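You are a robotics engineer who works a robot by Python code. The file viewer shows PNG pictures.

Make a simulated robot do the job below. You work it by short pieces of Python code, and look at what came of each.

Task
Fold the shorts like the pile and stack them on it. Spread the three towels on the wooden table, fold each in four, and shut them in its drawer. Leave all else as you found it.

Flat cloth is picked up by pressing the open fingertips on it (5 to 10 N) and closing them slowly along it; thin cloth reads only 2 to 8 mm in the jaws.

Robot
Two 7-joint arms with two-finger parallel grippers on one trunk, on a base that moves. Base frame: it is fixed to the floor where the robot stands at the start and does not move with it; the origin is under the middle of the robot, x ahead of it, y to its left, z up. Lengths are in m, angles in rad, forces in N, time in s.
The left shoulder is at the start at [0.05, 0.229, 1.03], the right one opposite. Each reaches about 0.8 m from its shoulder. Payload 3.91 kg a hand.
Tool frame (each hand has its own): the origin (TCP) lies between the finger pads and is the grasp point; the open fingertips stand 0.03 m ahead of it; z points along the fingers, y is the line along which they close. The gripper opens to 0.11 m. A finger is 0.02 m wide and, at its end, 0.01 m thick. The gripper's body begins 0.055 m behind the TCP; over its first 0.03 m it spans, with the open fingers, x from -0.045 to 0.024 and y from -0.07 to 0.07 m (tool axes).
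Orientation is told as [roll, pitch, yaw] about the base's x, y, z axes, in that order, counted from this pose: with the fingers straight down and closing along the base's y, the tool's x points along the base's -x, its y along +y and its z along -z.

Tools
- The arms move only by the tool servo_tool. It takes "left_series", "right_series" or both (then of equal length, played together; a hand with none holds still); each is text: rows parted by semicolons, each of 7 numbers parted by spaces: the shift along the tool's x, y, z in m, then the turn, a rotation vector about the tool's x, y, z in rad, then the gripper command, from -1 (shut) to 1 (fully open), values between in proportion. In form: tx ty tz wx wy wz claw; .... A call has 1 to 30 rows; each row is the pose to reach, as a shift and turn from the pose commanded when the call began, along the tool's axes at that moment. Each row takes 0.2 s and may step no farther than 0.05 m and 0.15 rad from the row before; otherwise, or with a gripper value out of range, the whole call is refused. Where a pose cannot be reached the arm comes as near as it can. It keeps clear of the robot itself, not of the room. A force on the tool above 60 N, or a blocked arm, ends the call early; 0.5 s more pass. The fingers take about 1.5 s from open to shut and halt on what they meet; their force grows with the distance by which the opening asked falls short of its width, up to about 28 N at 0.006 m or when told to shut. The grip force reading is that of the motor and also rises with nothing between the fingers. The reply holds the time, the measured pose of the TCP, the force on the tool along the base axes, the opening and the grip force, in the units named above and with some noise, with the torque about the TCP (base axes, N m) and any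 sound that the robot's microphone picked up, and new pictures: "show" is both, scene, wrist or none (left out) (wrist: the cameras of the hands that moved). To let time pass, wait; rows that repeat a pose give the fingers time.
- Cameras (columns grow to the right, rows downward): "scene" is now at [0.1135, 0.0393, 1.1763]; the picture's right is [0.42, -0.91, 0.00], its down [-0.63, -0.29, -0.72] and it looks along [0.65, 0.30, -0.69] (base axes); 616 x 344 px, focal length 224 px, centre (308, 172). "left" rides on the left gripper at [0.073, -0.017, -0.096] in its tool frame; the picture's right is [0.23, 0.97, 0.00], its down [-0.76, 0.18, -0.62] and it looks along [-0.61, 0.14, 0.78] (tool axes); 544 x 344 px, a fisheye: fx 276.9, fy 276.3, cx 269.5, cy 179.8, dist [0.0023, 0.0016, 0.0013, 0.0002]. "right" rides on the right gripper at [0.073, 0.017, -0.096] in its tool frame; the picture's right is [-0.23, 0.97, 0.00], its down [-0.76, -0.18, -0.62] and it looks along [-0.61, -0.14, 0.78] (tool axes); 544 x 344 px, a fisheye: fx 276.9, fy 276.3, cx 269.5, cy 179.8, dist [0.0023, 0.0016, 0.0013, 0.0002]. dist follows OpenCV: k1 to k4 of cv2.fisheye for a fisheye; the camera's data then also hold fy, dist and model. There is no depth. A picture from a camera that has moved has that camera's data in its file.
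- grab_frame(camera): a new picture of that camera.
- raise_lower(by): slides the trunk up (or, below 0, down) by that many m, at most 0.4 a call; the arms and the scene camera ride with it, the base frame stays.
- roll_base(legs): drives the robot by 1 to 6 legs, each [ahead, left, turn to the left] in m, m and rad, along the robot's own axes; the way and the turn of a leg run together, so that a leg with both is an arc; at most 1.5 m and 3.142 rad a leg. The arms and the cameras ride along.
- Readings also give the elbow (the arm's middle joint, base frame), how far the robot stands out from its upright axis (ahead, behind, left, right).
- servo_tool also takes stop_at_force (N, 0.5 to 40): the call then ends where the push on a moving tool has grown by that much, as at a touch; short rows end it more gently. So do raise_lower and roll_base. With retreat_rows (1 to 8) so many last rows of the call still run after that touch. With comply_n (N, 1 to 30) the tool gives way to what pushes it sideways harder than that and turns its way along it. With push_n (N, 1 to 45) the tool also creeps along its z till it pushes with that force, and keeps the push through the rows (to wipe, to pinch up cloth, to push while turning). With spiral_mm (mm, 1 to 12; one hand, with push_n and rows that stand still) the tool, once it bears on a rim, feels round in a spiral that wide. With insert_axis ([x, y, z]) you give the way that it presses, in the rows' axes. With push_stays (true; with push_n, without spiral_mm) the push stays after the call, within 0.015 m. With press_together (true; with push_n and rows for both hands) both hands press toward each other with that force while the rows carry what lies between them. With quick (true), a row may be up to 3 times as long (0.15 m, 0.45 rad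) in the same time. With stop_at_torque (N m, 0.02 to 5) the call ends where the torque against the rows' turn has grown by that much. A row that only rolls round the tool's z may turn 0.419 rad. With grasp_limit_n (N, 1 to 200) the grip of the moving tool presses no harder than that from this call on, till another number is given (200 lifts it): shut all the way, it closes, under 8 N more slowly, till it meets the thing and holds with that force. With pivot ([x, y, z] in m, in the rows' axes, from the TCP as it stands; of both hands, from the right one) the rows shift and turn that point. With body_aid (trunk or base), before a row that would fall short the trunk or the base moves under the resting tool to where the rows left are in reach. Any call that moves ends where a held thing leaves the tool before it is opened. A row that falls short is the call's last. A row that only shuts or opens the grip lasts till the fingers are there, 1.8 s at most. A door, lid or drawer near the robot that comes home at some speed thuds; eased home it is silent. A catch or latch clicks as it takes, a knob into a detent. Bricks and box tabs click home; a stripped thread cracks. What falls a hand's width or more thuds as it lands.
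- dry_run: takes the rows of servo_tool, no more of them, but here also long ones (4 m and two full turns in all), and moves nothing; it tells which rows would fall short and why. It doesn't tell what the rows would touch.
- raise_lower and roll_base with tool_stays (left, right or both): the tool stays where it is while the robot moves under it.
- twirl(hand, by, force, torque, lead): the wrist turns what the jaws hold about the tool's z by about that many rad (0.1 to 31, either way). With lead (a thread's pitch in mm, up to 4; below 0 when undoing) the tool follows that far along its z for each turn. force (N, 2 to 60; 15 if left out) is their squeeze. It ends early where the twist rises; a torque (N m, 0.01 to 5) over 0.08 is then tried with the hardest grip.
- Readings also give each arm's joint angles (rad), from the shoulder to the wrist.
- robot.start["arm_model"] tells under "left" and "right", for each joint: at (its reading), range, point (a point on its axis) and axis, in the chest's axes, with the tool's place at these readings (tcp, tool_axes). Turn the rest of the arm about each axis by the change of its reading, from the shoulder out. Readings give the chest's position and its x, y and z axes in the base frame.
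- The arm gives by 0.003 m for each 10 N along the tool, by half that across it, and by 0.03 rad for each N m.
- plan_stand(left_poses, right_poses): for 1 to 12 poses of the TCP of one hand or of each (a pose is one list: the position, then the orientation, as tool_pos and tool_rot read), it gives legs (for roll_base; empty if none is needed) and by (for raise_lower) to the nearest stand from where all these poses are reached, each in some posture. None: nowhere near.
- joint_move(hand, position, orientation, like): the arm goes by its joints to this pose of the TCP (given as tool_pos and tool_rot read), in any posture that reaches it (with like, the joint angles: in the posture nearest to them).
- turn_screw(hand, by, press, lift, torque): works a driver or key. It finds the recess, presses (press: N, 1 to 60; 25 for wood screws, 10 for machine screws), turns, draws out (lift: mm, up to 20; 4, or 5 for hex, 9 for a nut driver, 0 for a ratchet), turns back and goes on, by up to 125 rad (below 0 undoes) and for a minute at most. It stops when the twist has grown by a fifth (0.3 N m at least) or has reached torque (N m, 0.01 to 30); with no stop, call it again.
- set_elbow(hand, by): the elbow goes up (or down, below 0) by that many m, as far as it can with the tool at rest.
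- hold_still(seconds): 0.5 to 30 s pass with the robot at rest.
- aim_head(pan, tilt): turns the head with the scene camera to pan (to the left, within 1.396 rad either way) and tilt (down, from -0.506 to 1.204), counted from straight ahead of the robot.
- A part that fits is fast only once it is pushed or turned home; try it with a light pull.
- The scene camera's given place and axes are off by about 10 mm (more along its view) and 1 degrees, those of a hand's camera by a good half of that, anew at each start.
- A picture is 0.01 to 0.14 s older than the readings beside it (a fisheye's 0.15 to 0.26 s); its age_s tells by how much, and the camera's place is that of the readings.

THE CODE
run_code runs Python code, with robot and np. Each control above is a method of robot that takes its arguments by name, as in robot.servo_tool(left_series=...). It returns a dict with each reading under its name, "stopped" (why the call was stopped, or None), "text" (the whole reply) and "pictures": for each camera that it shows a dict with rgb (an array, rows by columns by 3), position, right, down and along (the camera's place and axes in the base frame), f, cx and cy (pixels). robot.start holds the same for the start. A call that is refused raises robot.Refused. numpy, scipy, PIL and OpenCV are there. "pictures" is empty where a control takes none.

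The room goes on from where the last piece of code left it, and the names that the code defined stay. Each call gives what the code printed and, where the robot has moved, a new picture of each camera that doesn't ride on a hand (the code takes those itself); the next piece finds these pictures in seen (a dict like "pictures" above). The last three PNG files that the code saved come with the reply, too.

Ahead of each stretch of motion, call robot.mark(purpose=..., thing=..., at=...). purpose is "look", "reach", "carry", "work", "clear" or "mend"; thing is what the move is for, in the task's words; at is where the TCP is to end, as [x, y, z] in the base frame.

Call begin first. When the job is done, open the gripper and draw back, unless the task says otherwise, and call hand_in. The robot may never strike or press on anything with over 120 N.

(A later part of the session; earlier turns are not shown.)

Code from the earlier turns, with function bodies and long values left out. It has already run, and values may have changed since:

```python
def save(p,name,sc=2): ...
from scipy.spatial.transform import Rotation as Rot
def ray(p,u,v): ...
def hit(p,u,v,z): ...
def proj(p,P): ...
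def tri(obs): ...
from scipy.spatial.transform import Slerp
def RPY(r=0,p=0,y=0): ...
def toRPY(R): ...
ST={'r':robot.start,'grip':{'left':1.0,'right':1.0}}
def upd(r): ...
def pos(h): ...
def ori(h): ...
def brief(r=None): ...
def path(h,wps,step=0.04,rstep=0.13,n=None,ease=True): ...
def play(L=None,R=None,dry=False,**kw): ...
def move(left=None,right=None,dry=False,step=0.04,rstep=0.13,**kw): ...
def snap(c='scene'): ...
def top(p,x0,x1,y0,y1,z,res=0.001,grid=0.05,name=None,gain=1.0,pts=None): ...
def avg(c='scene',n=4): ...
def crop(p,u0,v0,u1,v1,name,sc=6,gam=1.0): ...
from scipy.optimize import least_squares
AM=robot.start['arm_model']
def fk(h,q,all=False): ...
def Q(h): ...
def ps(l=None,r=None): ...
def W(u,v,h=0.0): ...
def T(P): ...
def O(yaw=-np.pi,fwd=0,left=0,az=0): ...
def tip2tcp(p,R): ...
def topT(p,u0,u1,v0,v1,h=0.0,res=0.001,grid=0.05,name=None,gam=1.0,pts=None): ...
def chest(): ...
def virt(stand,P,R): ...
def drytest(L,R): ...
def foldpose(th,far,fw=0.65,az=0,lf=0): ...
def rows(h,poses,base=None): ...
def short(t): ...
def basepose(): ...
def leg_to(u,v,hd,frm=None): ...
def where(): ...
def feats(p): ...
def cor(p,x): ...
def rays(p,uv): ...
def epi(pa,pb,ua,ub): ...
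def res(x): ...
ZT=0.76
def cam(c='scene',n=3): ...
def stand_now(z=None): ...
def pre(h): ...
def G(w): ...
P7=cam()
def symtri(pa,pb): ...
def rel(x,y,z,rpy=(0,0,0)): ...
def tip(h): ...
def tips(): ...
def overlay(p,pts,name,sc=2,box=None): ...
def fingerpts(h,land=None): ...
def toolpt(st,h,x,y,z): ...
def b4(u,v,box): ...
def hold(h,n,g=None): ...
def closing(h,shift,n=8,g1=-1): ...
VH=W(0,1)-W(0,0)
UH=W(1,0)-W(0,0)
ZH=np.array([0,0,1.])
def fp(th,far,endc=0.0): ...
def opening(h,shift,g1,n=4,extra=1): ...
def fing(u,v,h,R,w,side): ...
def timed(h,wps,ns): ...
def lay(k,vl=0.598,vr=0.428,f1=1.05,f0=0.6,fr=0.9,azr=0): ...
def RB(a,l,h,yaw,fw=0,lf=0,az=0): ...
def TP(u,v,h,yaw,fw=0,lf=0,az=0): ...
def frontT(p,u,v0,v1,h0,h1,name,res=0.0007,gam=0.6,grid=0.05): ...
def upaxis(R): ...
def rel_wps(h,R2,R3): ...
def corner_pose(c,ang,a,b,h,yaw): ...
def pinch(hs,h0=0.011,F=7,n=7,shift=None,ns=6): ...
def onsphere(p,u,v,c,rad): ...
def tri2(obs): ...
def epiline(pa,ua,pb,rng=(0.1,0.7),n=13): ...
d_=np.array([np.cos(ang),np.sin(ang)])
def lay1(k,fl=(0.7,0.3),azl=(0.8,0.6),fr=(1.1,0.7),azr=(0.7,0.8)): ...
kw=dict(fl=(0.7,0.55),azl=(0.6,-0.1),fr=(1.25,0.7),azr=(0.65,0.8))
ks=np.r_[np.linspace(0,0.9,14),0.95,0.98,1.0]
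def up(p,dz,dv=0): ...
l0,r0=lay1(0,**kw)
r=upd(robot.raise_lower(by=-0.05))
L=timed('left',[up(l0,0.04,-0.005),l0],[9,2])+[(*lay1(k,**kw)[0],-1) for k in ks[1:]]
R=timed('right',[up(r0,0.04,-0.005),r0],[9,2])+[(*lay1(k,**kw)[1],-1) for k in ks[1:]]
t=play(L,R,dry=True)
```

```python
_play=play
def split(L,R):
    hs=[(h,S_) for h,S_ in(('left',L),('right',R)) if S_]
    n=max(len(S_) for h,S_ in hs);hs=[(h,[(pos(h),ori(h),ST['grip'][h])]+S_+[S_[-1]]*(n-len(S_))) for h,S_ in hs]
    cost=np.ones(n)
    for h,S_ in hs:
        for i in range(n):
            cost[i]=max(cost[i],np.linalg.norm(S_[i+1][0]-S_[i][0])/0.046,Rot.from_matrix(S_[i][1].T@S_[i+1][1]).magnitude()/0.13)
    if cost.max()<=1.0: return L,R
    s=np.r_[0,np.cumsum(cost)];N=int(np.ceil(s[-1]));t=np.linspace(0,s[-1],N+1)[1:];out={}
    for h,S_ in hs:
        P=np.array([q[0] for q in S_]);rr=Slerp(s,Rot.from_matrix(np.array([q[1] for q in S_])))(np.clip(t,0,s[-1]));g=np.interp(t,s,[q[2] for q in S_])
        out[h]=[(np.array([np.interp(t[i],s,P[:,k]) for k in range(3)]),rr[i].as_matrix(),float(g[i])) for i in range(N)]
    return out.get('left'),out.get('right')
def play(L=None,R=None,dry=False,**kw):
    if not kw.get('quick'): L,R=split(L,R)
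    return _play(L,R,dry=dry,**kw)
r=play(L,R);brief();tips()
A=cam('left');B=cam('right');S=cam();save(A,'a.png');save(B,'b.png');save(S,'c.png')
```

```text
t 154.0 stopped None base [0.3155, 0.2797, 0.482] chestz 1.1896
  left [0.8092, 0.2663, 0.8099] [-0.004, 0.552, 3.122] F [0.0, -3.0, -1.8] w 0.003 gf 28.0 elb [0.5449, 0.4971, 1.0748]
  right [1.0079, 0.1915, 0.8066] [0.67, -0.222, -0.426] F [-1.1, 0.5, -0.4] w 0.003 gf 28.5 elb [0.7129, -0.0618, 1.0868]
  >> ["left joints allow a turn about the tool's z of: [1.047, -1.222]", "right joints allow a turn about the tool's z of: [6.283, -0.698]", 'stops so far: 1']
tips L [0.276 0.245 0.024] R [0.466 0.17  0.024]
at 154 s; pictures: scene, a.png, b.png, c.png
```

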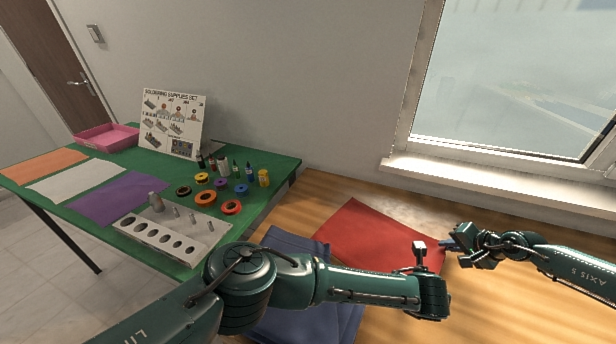

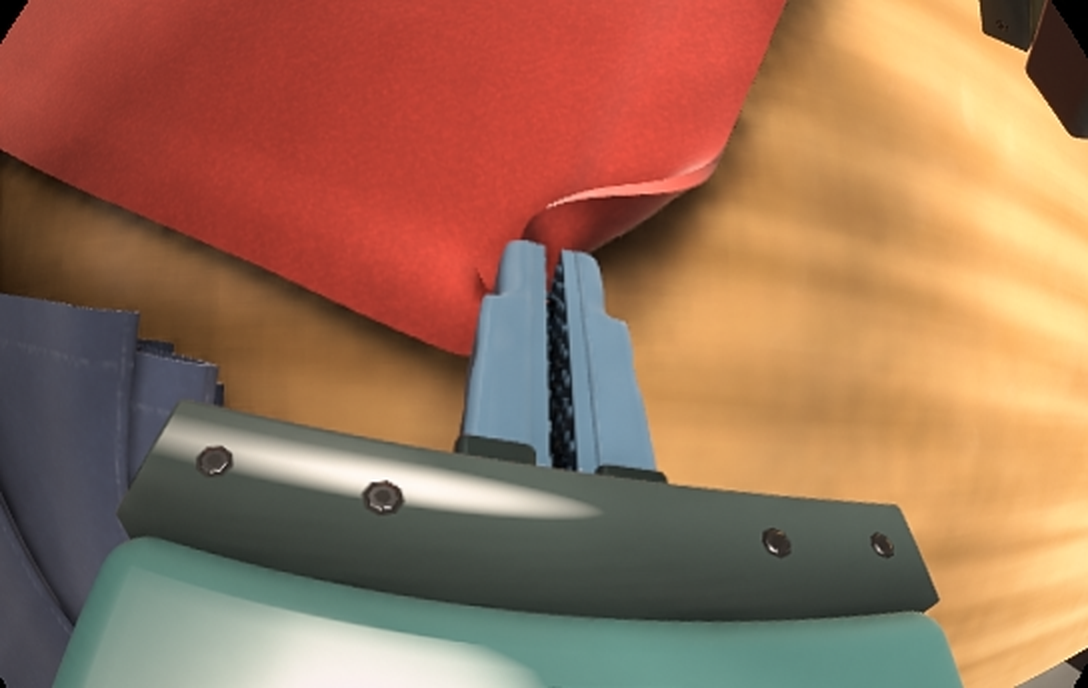

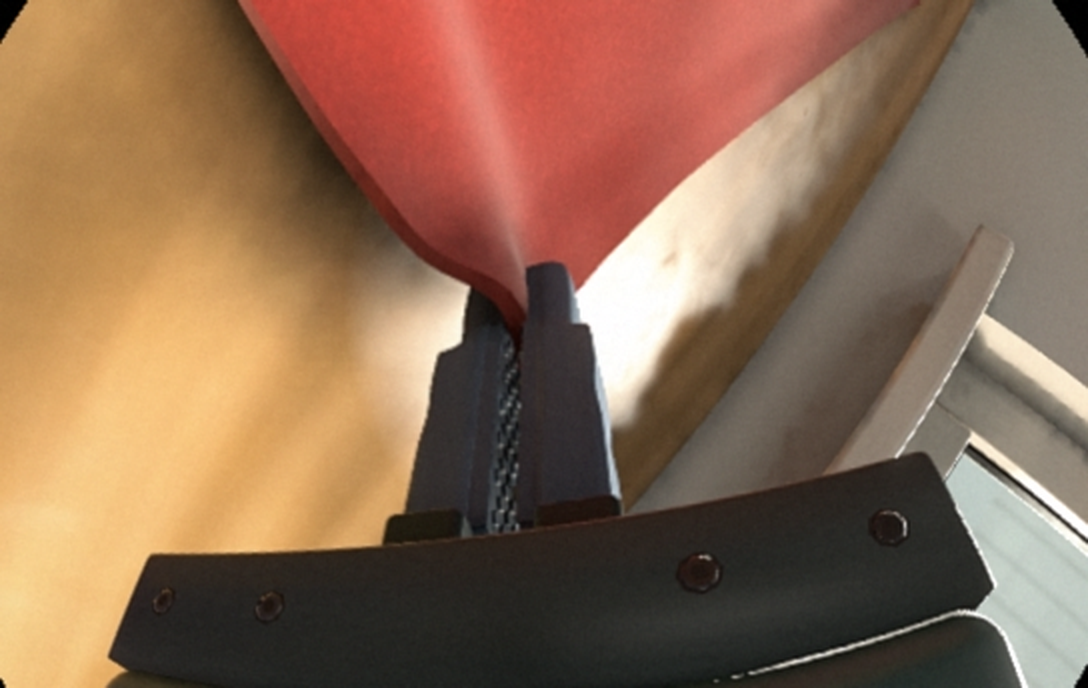

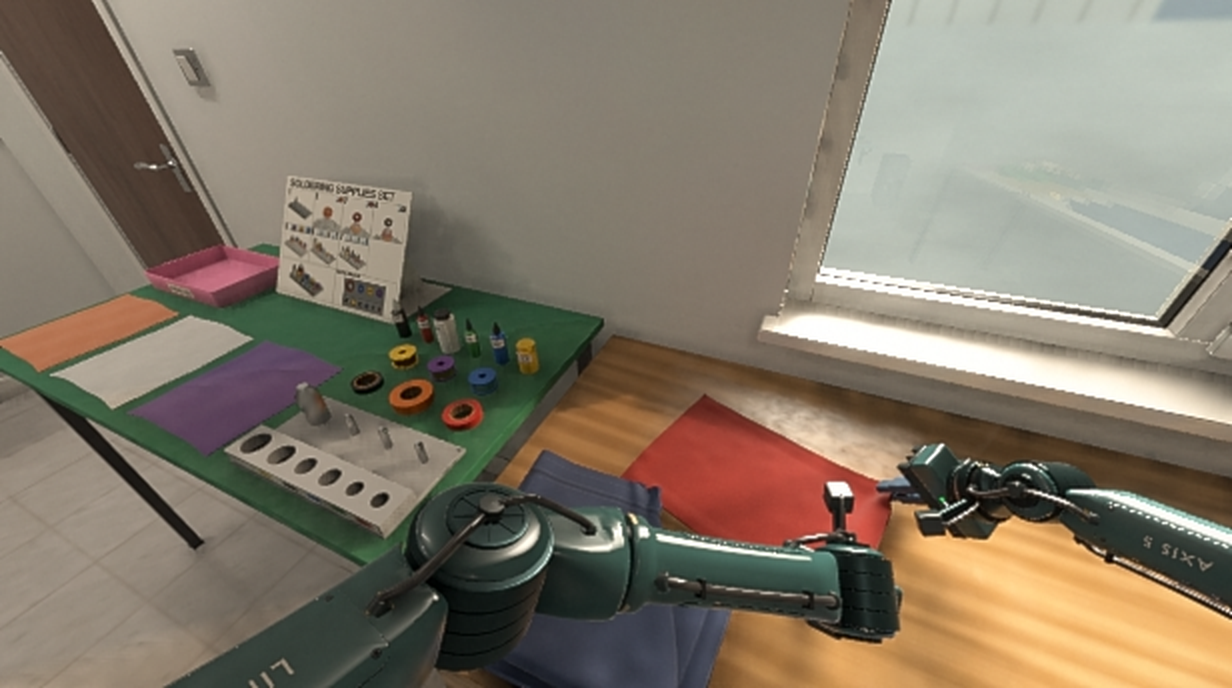

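```python
robot.mark(purpose='clear',thing='the red towel',at=(pos('right')+0.05*ZH).tolist())
Rr=ori('right');y=upaxis(Rr);p=pos('right');dd=d_[0]*UH+d_[1]*VH
R=timed('right',[(p+0.01*y-0.004*ZH,Rr,G(0.03)),(p+0.01*y-0.04*dd+0.005*ZH,Rr,G(0.035)),(p+0.01*y-0.07*dd+0.06*ZH,Rr,G(0.04))],[3,3,3])
L=opening('left',-0.003*ZH,G(0.06),5,0)
t=play(L,R,dry=True)
if 'every row' in t:
    r=play(L,R);brief();tips()
    A=cam('left');B=cam('right');save(A,'a.png');save(B,'b.png')
```

```text
dry: every row is in reach
t 156.6 stopped None base [0.3155, 0.2797, 0.482] chestz 1.1896
  left [0.8089, 0.266, 0.8065] [-0.004, 0.552, 3.124] F [-0.2, -3.3, -1.7] w 0.0597 gf 0.0 elb [0.5439, 0.496, 1.073]
  right [0.9904, 0.1325, 0.8733] [0.669, -0.227, -0.424] F [-0.9, 0.3, -0.6] w 0.0396 gf 0.2 elb [0.6809, -0.1189, 1.1309]
  >> ["left joints allow a turn about the tool's z of: [1.047, -1.047]", "right joints allow a turn about the tool's z of: [5.411, -0.698]", 'stops so far: 1']
tips L [0.276 0.245 0.021] R [0.444 0.113 0.09 ]
at 157 s; pictures: scene, a.png, b.png
```

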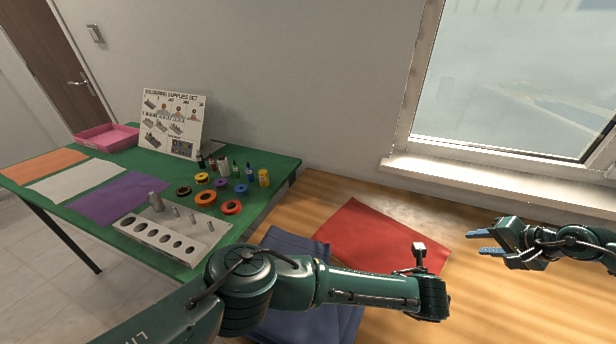

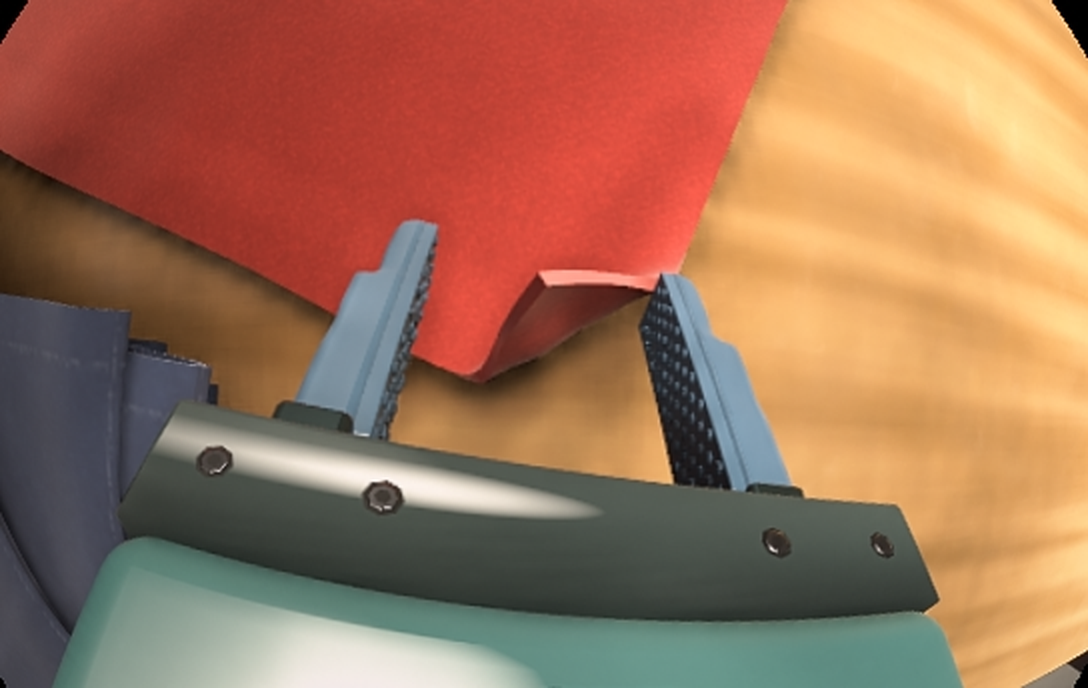

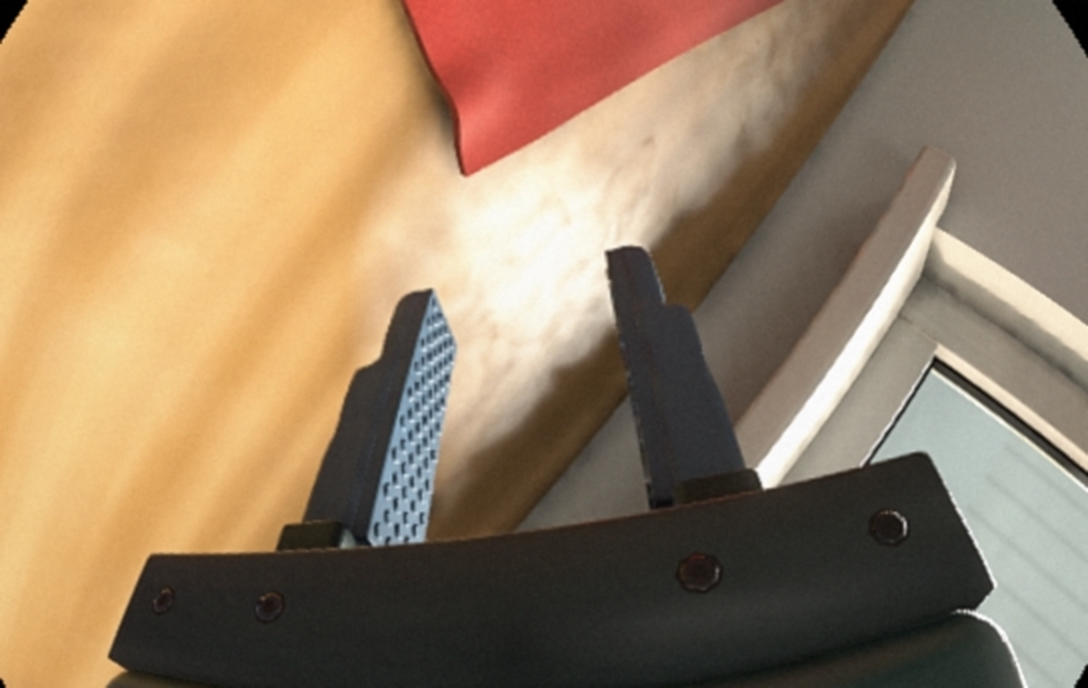

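```python
e1=T(hit(A,240,189,ZT+0.004));e2=T(hit(A,332,143,ZT+0.004));print(e1,e2)
mid=(e1+e2)/2;dirn=np.array([-(e2-e1)[1],(e2-e1)[0],0]);dirn=dirn/np.linalg.norm(dirn)*(-1 if dirn[0]>0 else 1);print(mid,dirn)
Rl=O(-np.pi,0.6,0,-0.25);w=0.06
a=mid-0.022*dirn;b=mid+0.04*dirn
wl=[(fing(a[0]+0.004,a[1],0.014,Rl,w,-1),Rl),(fing(b[0]+0.004,b[1],0.012,O(-np.pi,0.6,0,-0.45),w,-1),O(-np.pi,0.6,0,-0.45)),(fing(b[0]-0.01,b[1]+0.01,0.09,O(-np.pi,0.6,0,-0.45),w,-1),O(-np.pi,0.6,0,-0.45))]
L=timed('left',wl,[3,5,3]);t=play(L,None,dry=True)
if 'every row' in t:
    robot.mark(purpose='work',thing='the red towel',at=wl[1][0].tolist())
    r=play(L);brief();tips();A=cam('left');save(A,'a.png')
```

```text
[0.244 0.259 0.004] [0.278 0.205 0.004]
[0.261 0.232 0.004] [-0.847 -0.531 -0.   ]
dry: left hand would fall short: row 1, 2, 3, 4, 5, 6 (row 1: the arm would meet the robot's body; short by 0.007 m and 0.035 rad; another posture of the arm reaches the last pose; with body_aid the robot looks for a place from which the rows are in reach)
at 157 s; pictures: scene
```

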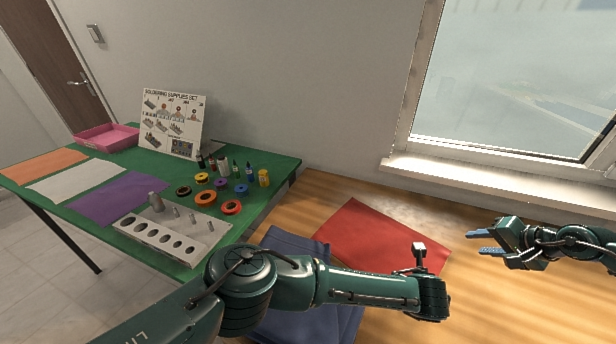

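```python
R1=O(-np.pi,0.68,0,-0.45);R2=O(-np.pi,0.68,0,-0.6)
wl=[(fing(0.291,0.268,0.016,R1,w,-1),R1),(fing(0.262,0.238,0.013,R2,w,-1),R2),(fing(0.232,0.215,0.012,R2,w,-1),R2),(fing(0.22,0.225,0.09,R2,w,-1),R2)]
L=timed('left',wl,[3,3,3,3]);t=play(L,None,dry=True)
if 'every row' in t:
    robot.mark(purpose='work',thing='the red towel',at=wl[2][0].tolist())
    r=play(L);brief();tips();A=cam('left');save(A,'a.png')
```

```text
dry: every row is in reach
t 159.4 stopped None base [0.3155, 0.2797, 0.482] chestz 1.1895
  left [0.7398, 0.2267, 0.8741] [0.004, 0.679, 2.622] F [-0.1, -2.9, -1.5] w 0.0597 gf 0.2 elb [0.5512, 0.562, 1.1089]
  right [0.9904, 0.1324, 0.8731] [0.669, -0.227, -0.424] F [-0.9, 0.1, -0.4] w 0.0396 gf 0.1 elb [0.6809, -0.1189, 1.1309]
  >> ["left joints allow a turn about the tool's z of: [1.396, -2.793]", 'stops so far: 1']
tips L [0.204 0.202 0.091] R [0.444 0.112 0.09 ]
at 159 s; pictures: scene, a.png
```

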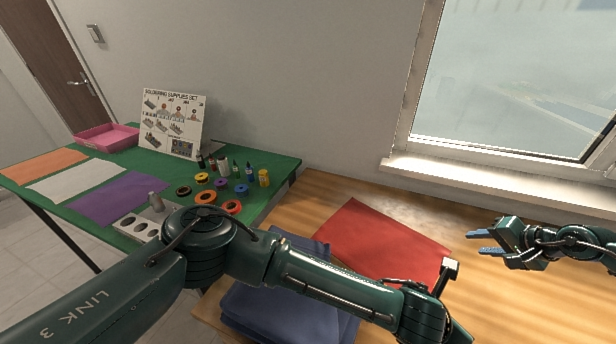

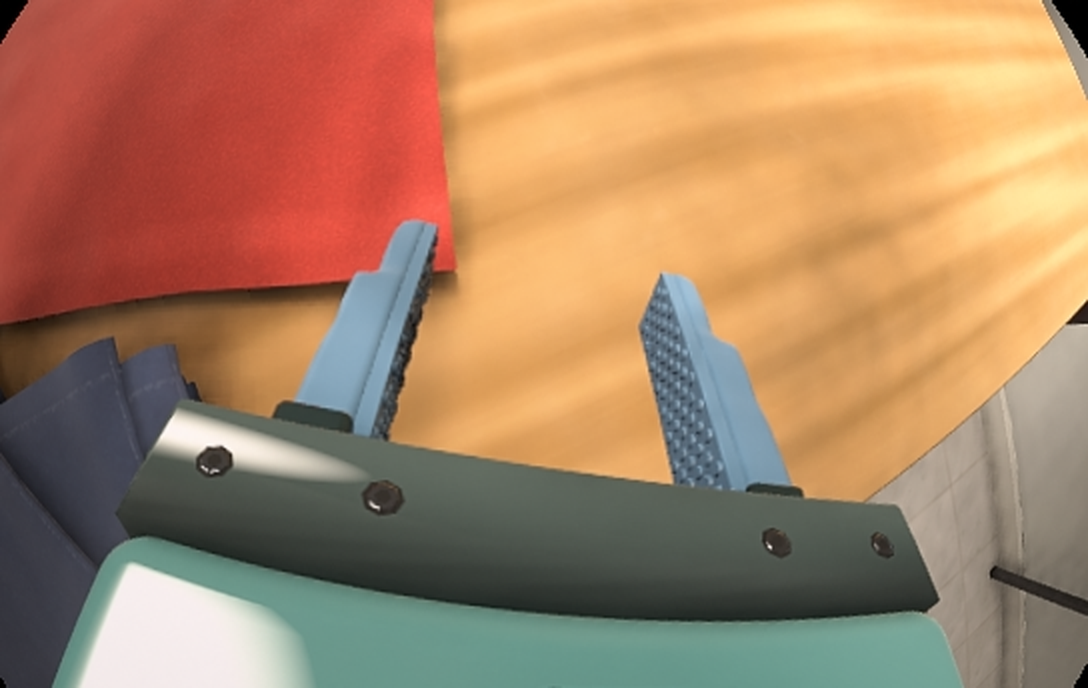

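```python
def ik(h,P,R,q0,w=0.01):
    c,Rc=chest();Pl=Rc.T@(P-c);Rl=Rc.T@R;rg=np.array(AM[h]['range'])
    def f(q):
        p,Rq=fk(h,q);return np.r_[p-Pl,0.3*Rot.from_matrix(Rq.T@Rl).as_rotvec(),w*0.1*(q-q0)]
    s=least_squares(f,np.clip(q0,rg[:,0]+1e-3,rg[:,1]-1e-3),bounds=(rg[:,0],rg[:,1]));return s.x,np.linalg.norm(s.fun[:6])
robot.mark(purpose='clear',thing='the red towel',at=RB(0.34,-0.33,0.28,np.pi/2)[0].tolist())
wl=[RB(0.38,0.1,0.2,-np.pi,0.5,0,-0.5),RB(0.34,0.33,0.25,-np.pi,0.1)]
wr=[RB(0.48,-0.38,0.3,-np.pi/2+0.35,0.8,0,0.3)]
t=move(wl,wr,dry=True)
if 'every row' in t:
    r=move(wl,wr);print(r['stopped'],Q('right'))
    pg,Rg=RB(0.34,-0.33,0.26,np.pi/2,0.1)
    q,e=ik('right',pg,Rg,np.array([1.3,1.5,-1.3,2.2,1.5,-1.5,-0.9]));print(q,e)
    try:
        r=upd(robot.joint_move(hand='right',position=pg.tolist(),orientation=toRPY(Rg).tolist(),like=q.tolist()));brief();print(Q('right'))
    except robot.Refused as ex: print(ex)
    S=cam();topT(S,0,0.75,-0.45,0.78,name='a.png',h=0.003)
    for q_ in((1700/3,905/3),(1590/3,675/3),(1618/3,772/3),(1270/3,520/3),(1440/3,1000/3)): print(T(hit(P7,*q_,0)),T(hit(P7,*q_,0.79)))
```

```text
dry: every row is in reach
None [ 1.152  1.639 -1.087  2.073 -1.642  0.824 -1.735]
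[ 1.41   1.458 -1.212  2.283  1.614 -1.666 -0.749] 1.8389313348029716e-06
t 167.8 stopped None base [0.3155, 0.2797, 0.482] chestz 1.1937
  left [0.4651, 0.728, 1.0394] [0.002, 0.1, -2.667] F [-0.3, -3.2, -2.6] w 0.0597 gf 0.1 elb [0.1602, 0.7999, 1.2059]
  right [0.7685, 0.1415, 1.0498] [-0.099, 0.002, 2.052] F [-1.1, 0.4, -0.4] w 0.0396 gf 0.0 elb [0.6569, -0.1469, 1.1822]
  >> ['stops so far: 1']
[ 1.141  1.445 -0.944  2.286  1.59  -1.691 -0.75 ]
[-1.981 -0.48  -0.76 ] [-1.005 -0.233  0.03 ]
[-2.495 -1.068 -0.76 ] [-1.235 -0.495  0.03 ]
[-2.188 -0.779 -0.76 ] [-1.098 -0.366  0.03 ]
[-2.203 -2.119 -0.76 ] [-1.105 -0.964  0.03 ]
[-1.298 -0.461 -0.76 ] [-0.701 -0.225  0.03 ]
at 168 s; pictures: scene, a.png
```

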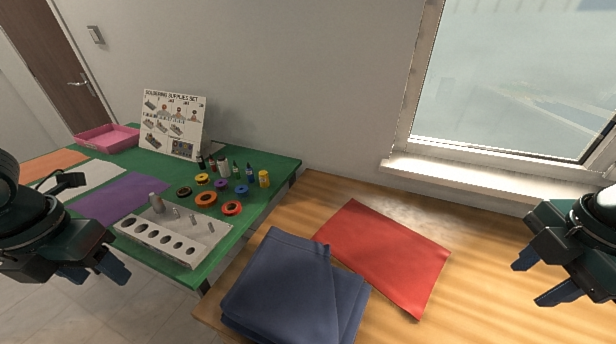

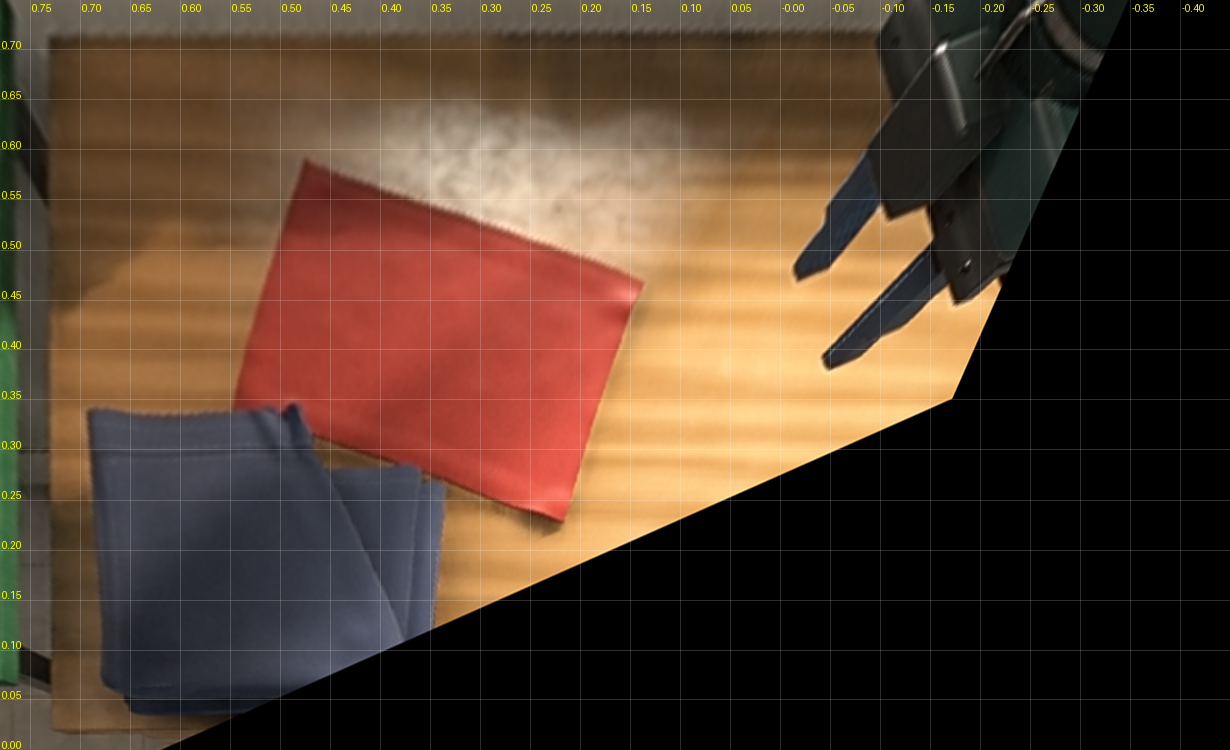

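```python
robot.mark(purpose='reach',thing='the green towel',at=W(-0.76,-0.55,0.1).tolist())
r=upd(robot.roll_base(legs=[leg_to(-0.84,-0.08,-np.pi/2)]));print(r['stopped']);where()
r=upd(robot.aim_head(pan=0.0,tilt=0.78));S=cam();SW0=S;save(S,'a.png',3)
print(T(tri([(P7,539.3,257),(S,0,0)])))
topT(S,-1.2,-0.4,-1.05,-0.3,name='b.png',h=0.03,res=0.0008)
```

```text
None
stand u,v,hd,z -0.838 -0.049 -1.633 1.1939 odo [-0.2603, -0.1148, -1.552]
[-0.683 -0.251  0.465]
at 176 s; pictures: scene, a.png, b.png
```

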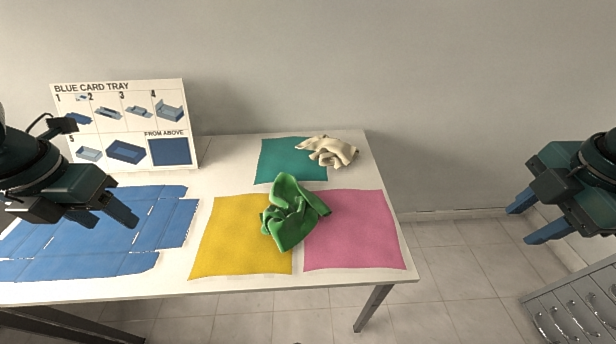

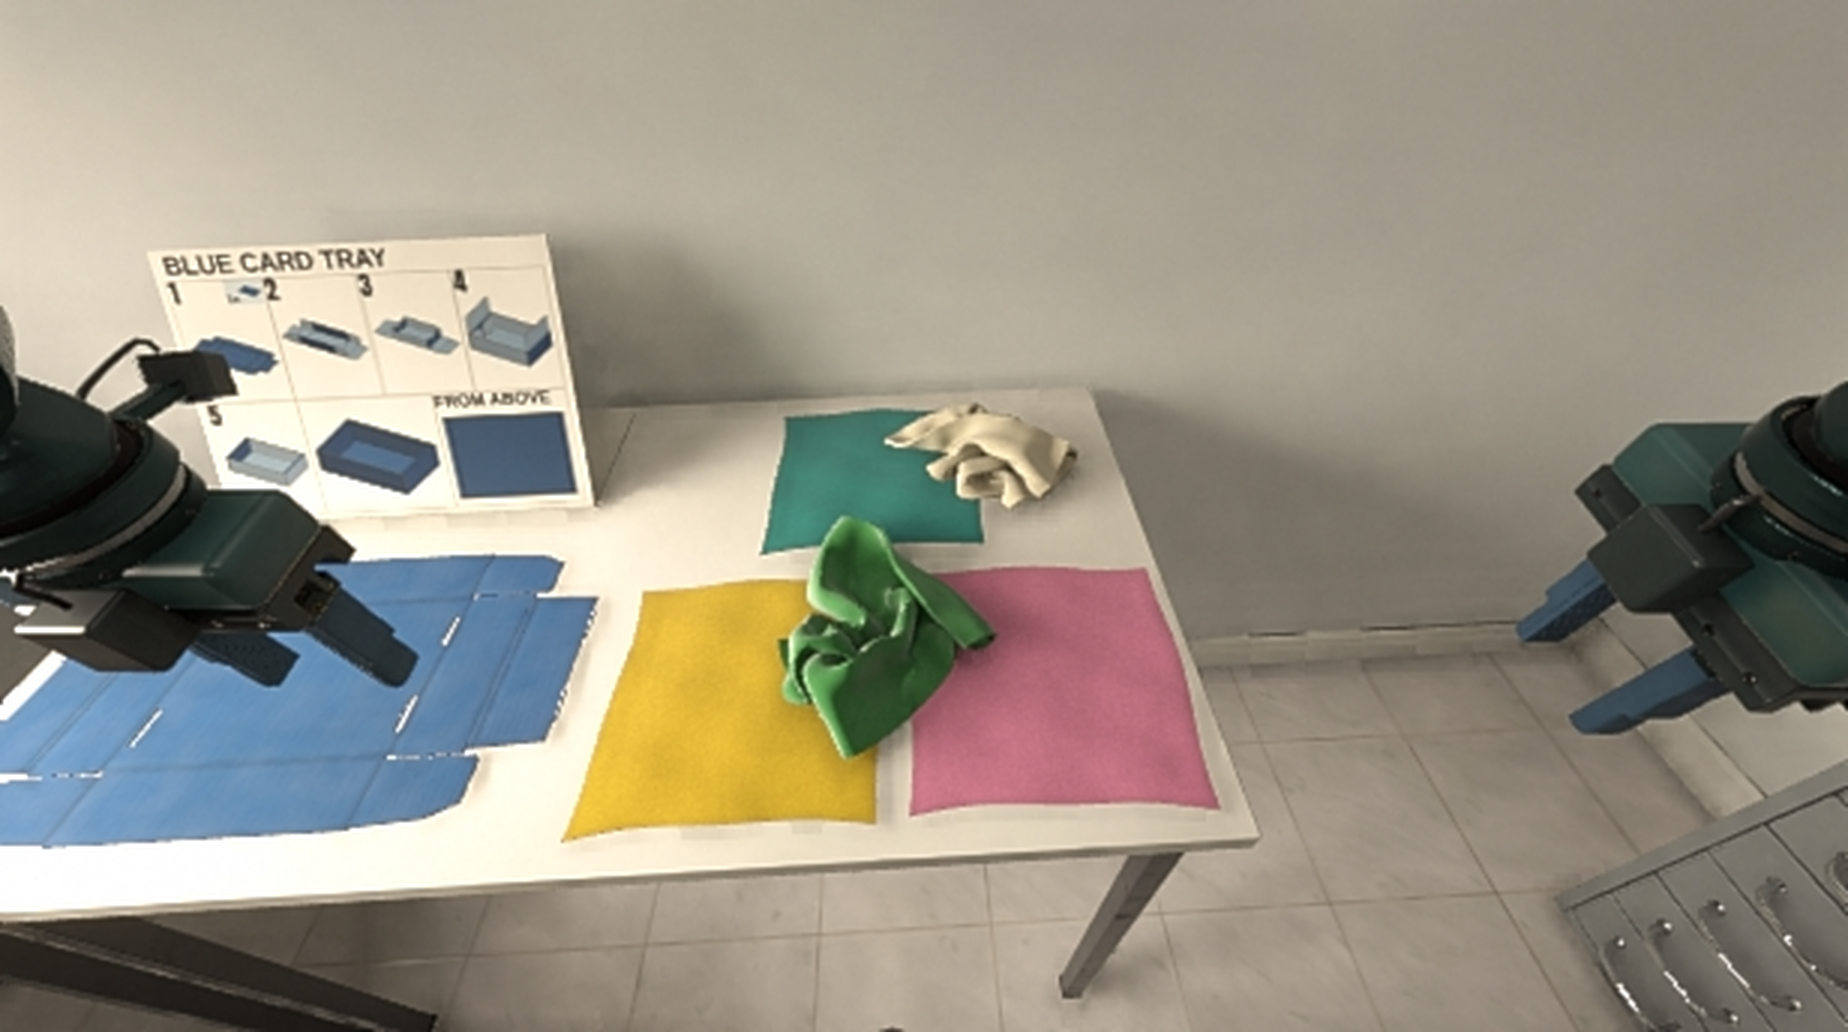

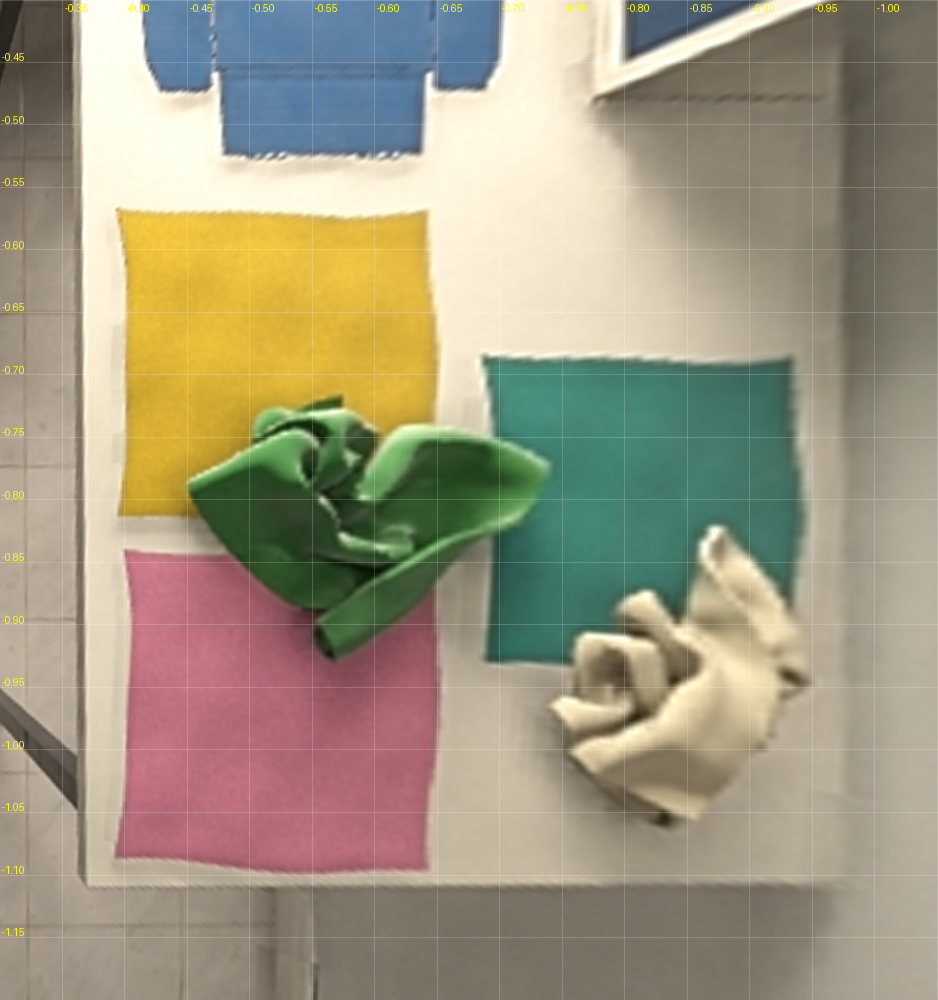

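```python
print('white top',T(tri([(P7,539.3,257),(S,419,280)])),T(tri([(P7,467,265.3),(S,303,271.5)])),T(tri([(P7,357.3,187),(S,261.5,138.7)])))
RW=-np.pi/2
wl=[TP(-0.66,-0.43,0.24,-np.pi,0.35,0,RW),TP(-0.78,-0.47,0.22,-np.pi,0.62,0,RW-0.15)]
t=move(wl,dry=True)
if 'every row' in t:
    r=move(wl);brief();tips();A=cam('left');AG0=A;crop(A,0,0,544,344,'a.png',3,0.8);crop(SW0,245,160,345,265,'b.png',9,0.7)
```

```text
white top [-1.11  -0.37   0.022] [-0.84  -0.401  0.026] [-0.687 -0.933  0.028]
dry: every row is in reach
t 178.2 stopped None base [-0.2605, -0.1148, -1.552] chestz 1.1934
  left [-0.1706, -0.5125, 1.0044] [-0.002, 0.62, 1.501] F [-2.7, 1.6, -1.9] w 0.0597 gf 0.0 elb [0.13, -0.423, 1.2213]
  right [-0.5875, -0.4568, 1.05] [-0.101, 0.002, 0.019] F [0.7, 1.3, -0.4] w 0.0396 gf 0.0 elb [-0.7958, -0.2289, 1.181]
  >> ["left joints allow a turn about the tool's z of: [2.269, -5.061]", 'stops so far: 1']
tips L [-0.78 -0.47  0.22] R [-1.189 -0.367  0.26 ]
at 178 s; pictures: scene, a.png, b.png
```

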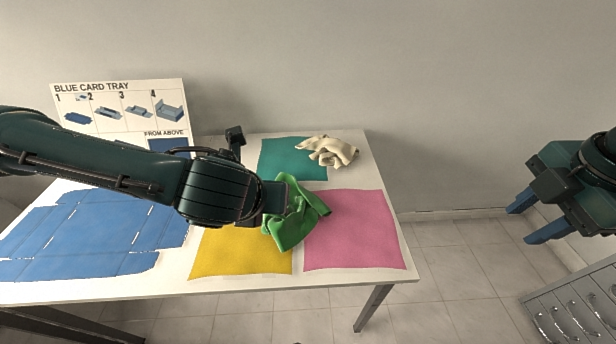

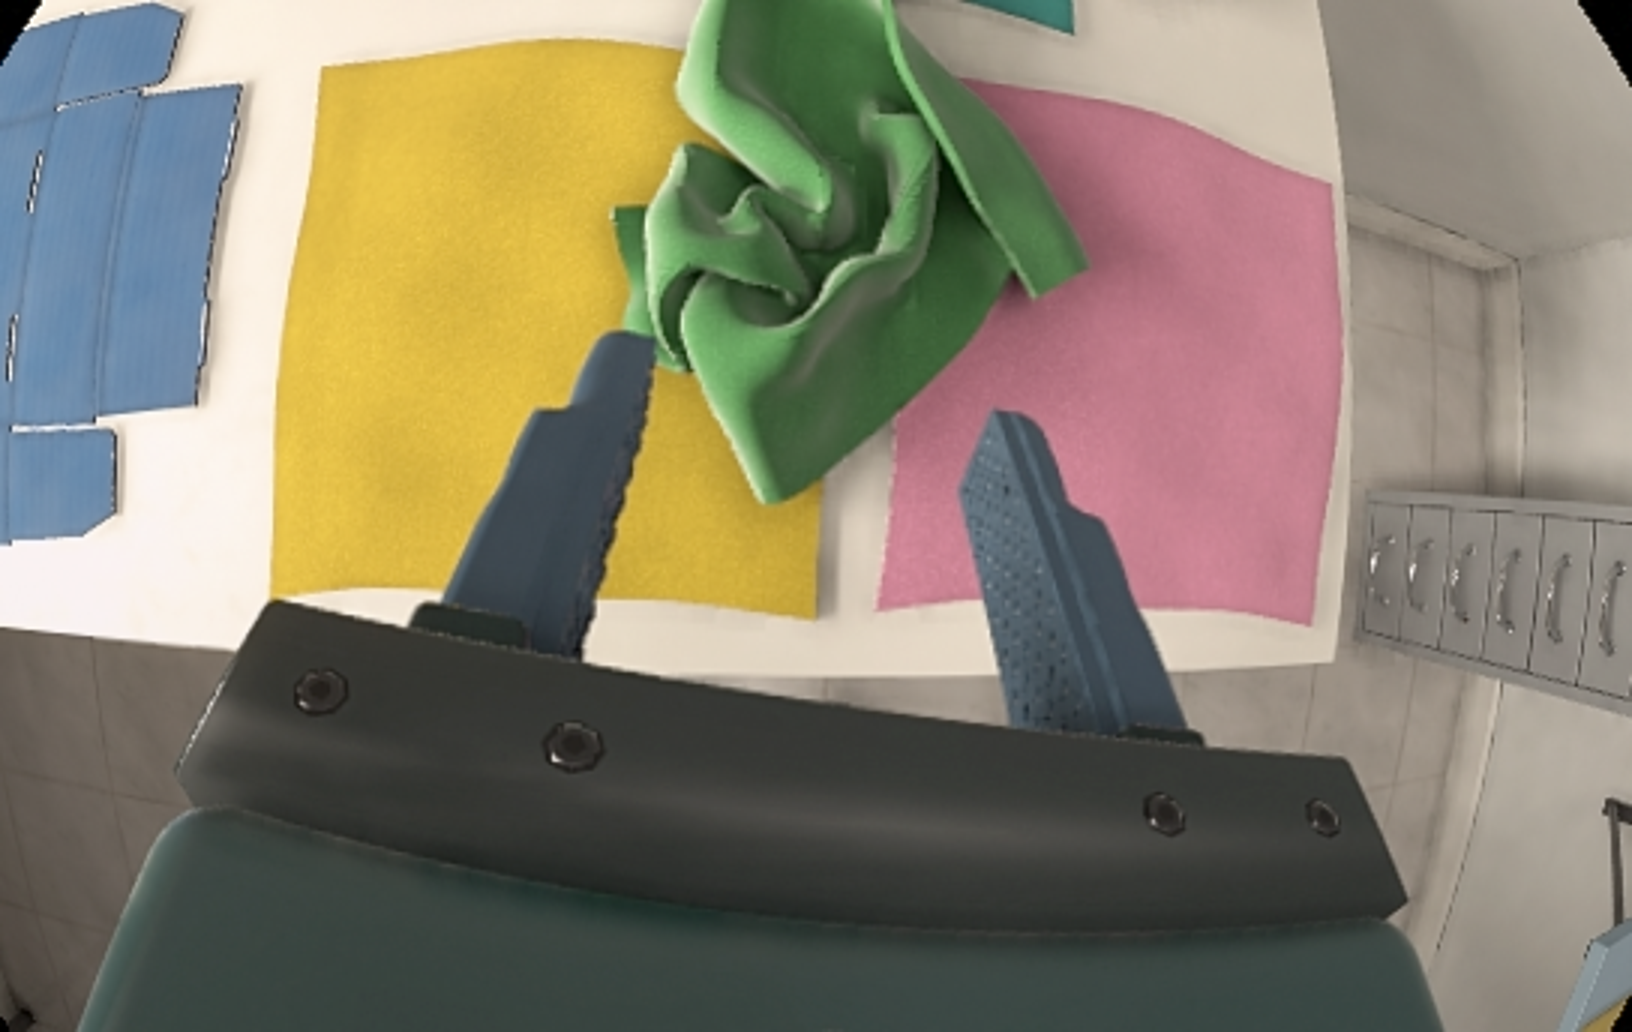

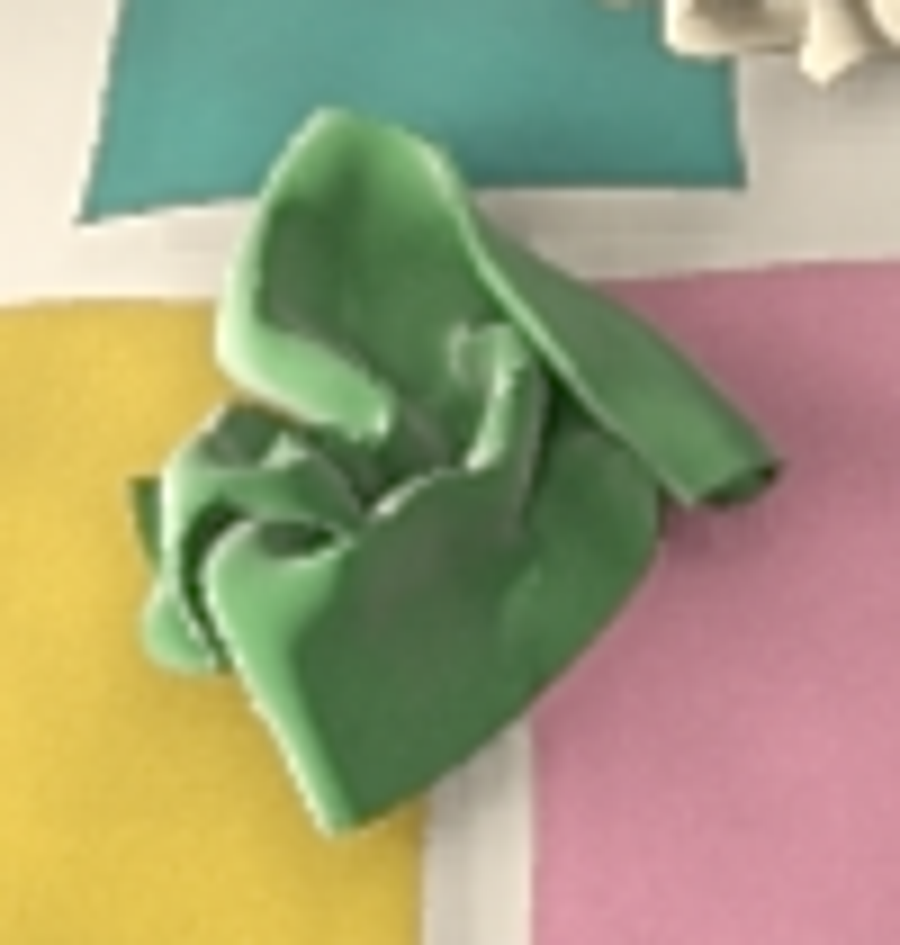

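```python
def hp(x,y,box=(245,160),sc=9): return (box[0]+x/sc-0.5,box[1]+y/sc-0.5)
def wp(x,y,sc=3): return (x/sc-0.5,y/sc-0.5)
for nm,a,b in(('corner',(688,505),(1033,297)),('foldend',(781,465),(1087,265)),('neartip',(340,833),(772,503)),('leftcorner',(130,480),(612,208)),('underedge',(668,500),(1012,272))):
    print(nm,tri2([(SW0,*hp(*a)),(A,*wp(*b))]))
crop(A,280,20,390,120,'a.png',9,0.7)
```

```text
corner (array([-0.894, -0.542,  0.046]), [[-0.2, 0.2], [0.5, -0.4]])
foldend (array([-0.927, -0.564,  0.033]), [[-0.1, 0.2], [0.4, -0.4]])
neartip (array([-0.789, -0.449,  0.032]), [[0.1, -0.1], [-0.2, 0.1]])
leftcorner (array([-0.718, -0.568,  0.037]), [[-0.0, 0.0], [0.1, -0.0]])
underedge (array([-0.89 , -0.555,  0.03 ]), [[0.1, -0.1], [-0.1, 0.1]])
at 178 s; pictures: a.png
```

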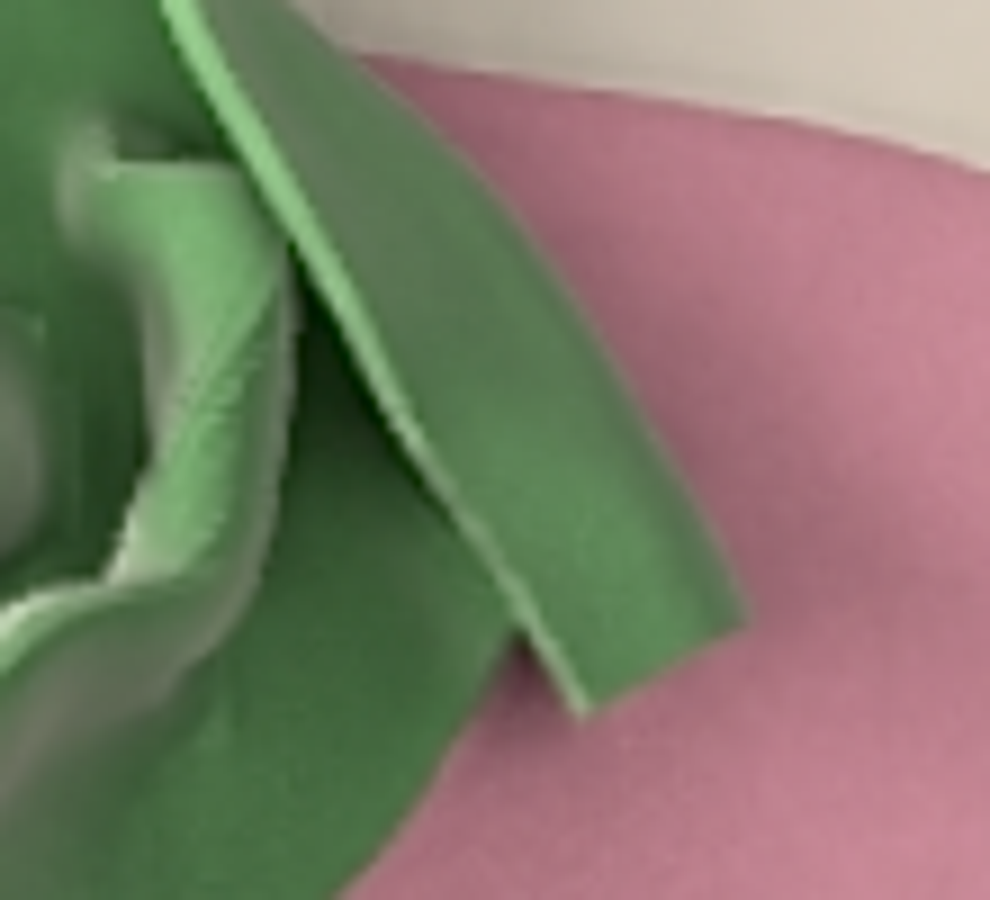

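```python
Cg=np.array([-0.894,-0.542,0.046]);bis=np.array([-0.2,-0.98,0]);bis/=np.linalg.norm(bis)
Rg=O(-np.pi/2,0.85,0,RW-0.2);wg=0.03
def lowfing(q,R,w):
    """TCP so that the tip edge of the lower finger's inner face is at table point q"""
    return W(*q)+upaxis(R)*w/2-0.03*R[:,2]
q0=Cg-0.022*bis;q0[2]=0.042
wl=[(lowfing(q0+[0,0.02,0.06],Rg,wg),Rg,G(wg)),(lowfing(q0,Rg,wg),Rg,G(wg))]
t=move(wl+[(lowfing(q0+0.04*bis,Rg,wg),Rg)],dry=True)
if 'every row' in t:
    r=move(wl);brief();tips();A=cam('left');S=cam()
    overlay(A,[(W(*Cg),(255,0,0)),(W(*q0),(255,255,0)),(W(*(q0+0.04*bis)),(0,255,255))],'a.png',3);crop(S,245,160,385,290,'b.png',7,0.7)
```

```text
dry: every row is in reach
t 181.8 stopped None base [-0.2605, -0.1148, -1.552] chestz 1.1931
  left [-0.2753, -0.5767, 0.8332] [0.848, 0.0, 3.02] F [-1.9, 1.3, -0.9] w 0.03 gf 0.0 elb [0.0341, -0.416, 1.03]
  right [-0.5876, -0.4567, 1.0499] [-0.101, 0.002, 0.019] F [0.7, 1.3, -0.2] w 0.0396 gf 0.1 elb [-0.7958, -0.2289, 1.181]
  >> ["left joints allow a turn about the tool's z of: [3.84, -2.967]", 'stops so far: 1']
tips L [-0.892 -0.53   0.053] R [-1.189 -0.367  0.26 ]
at 182 s; pictures: scene, a.png, b.png
```

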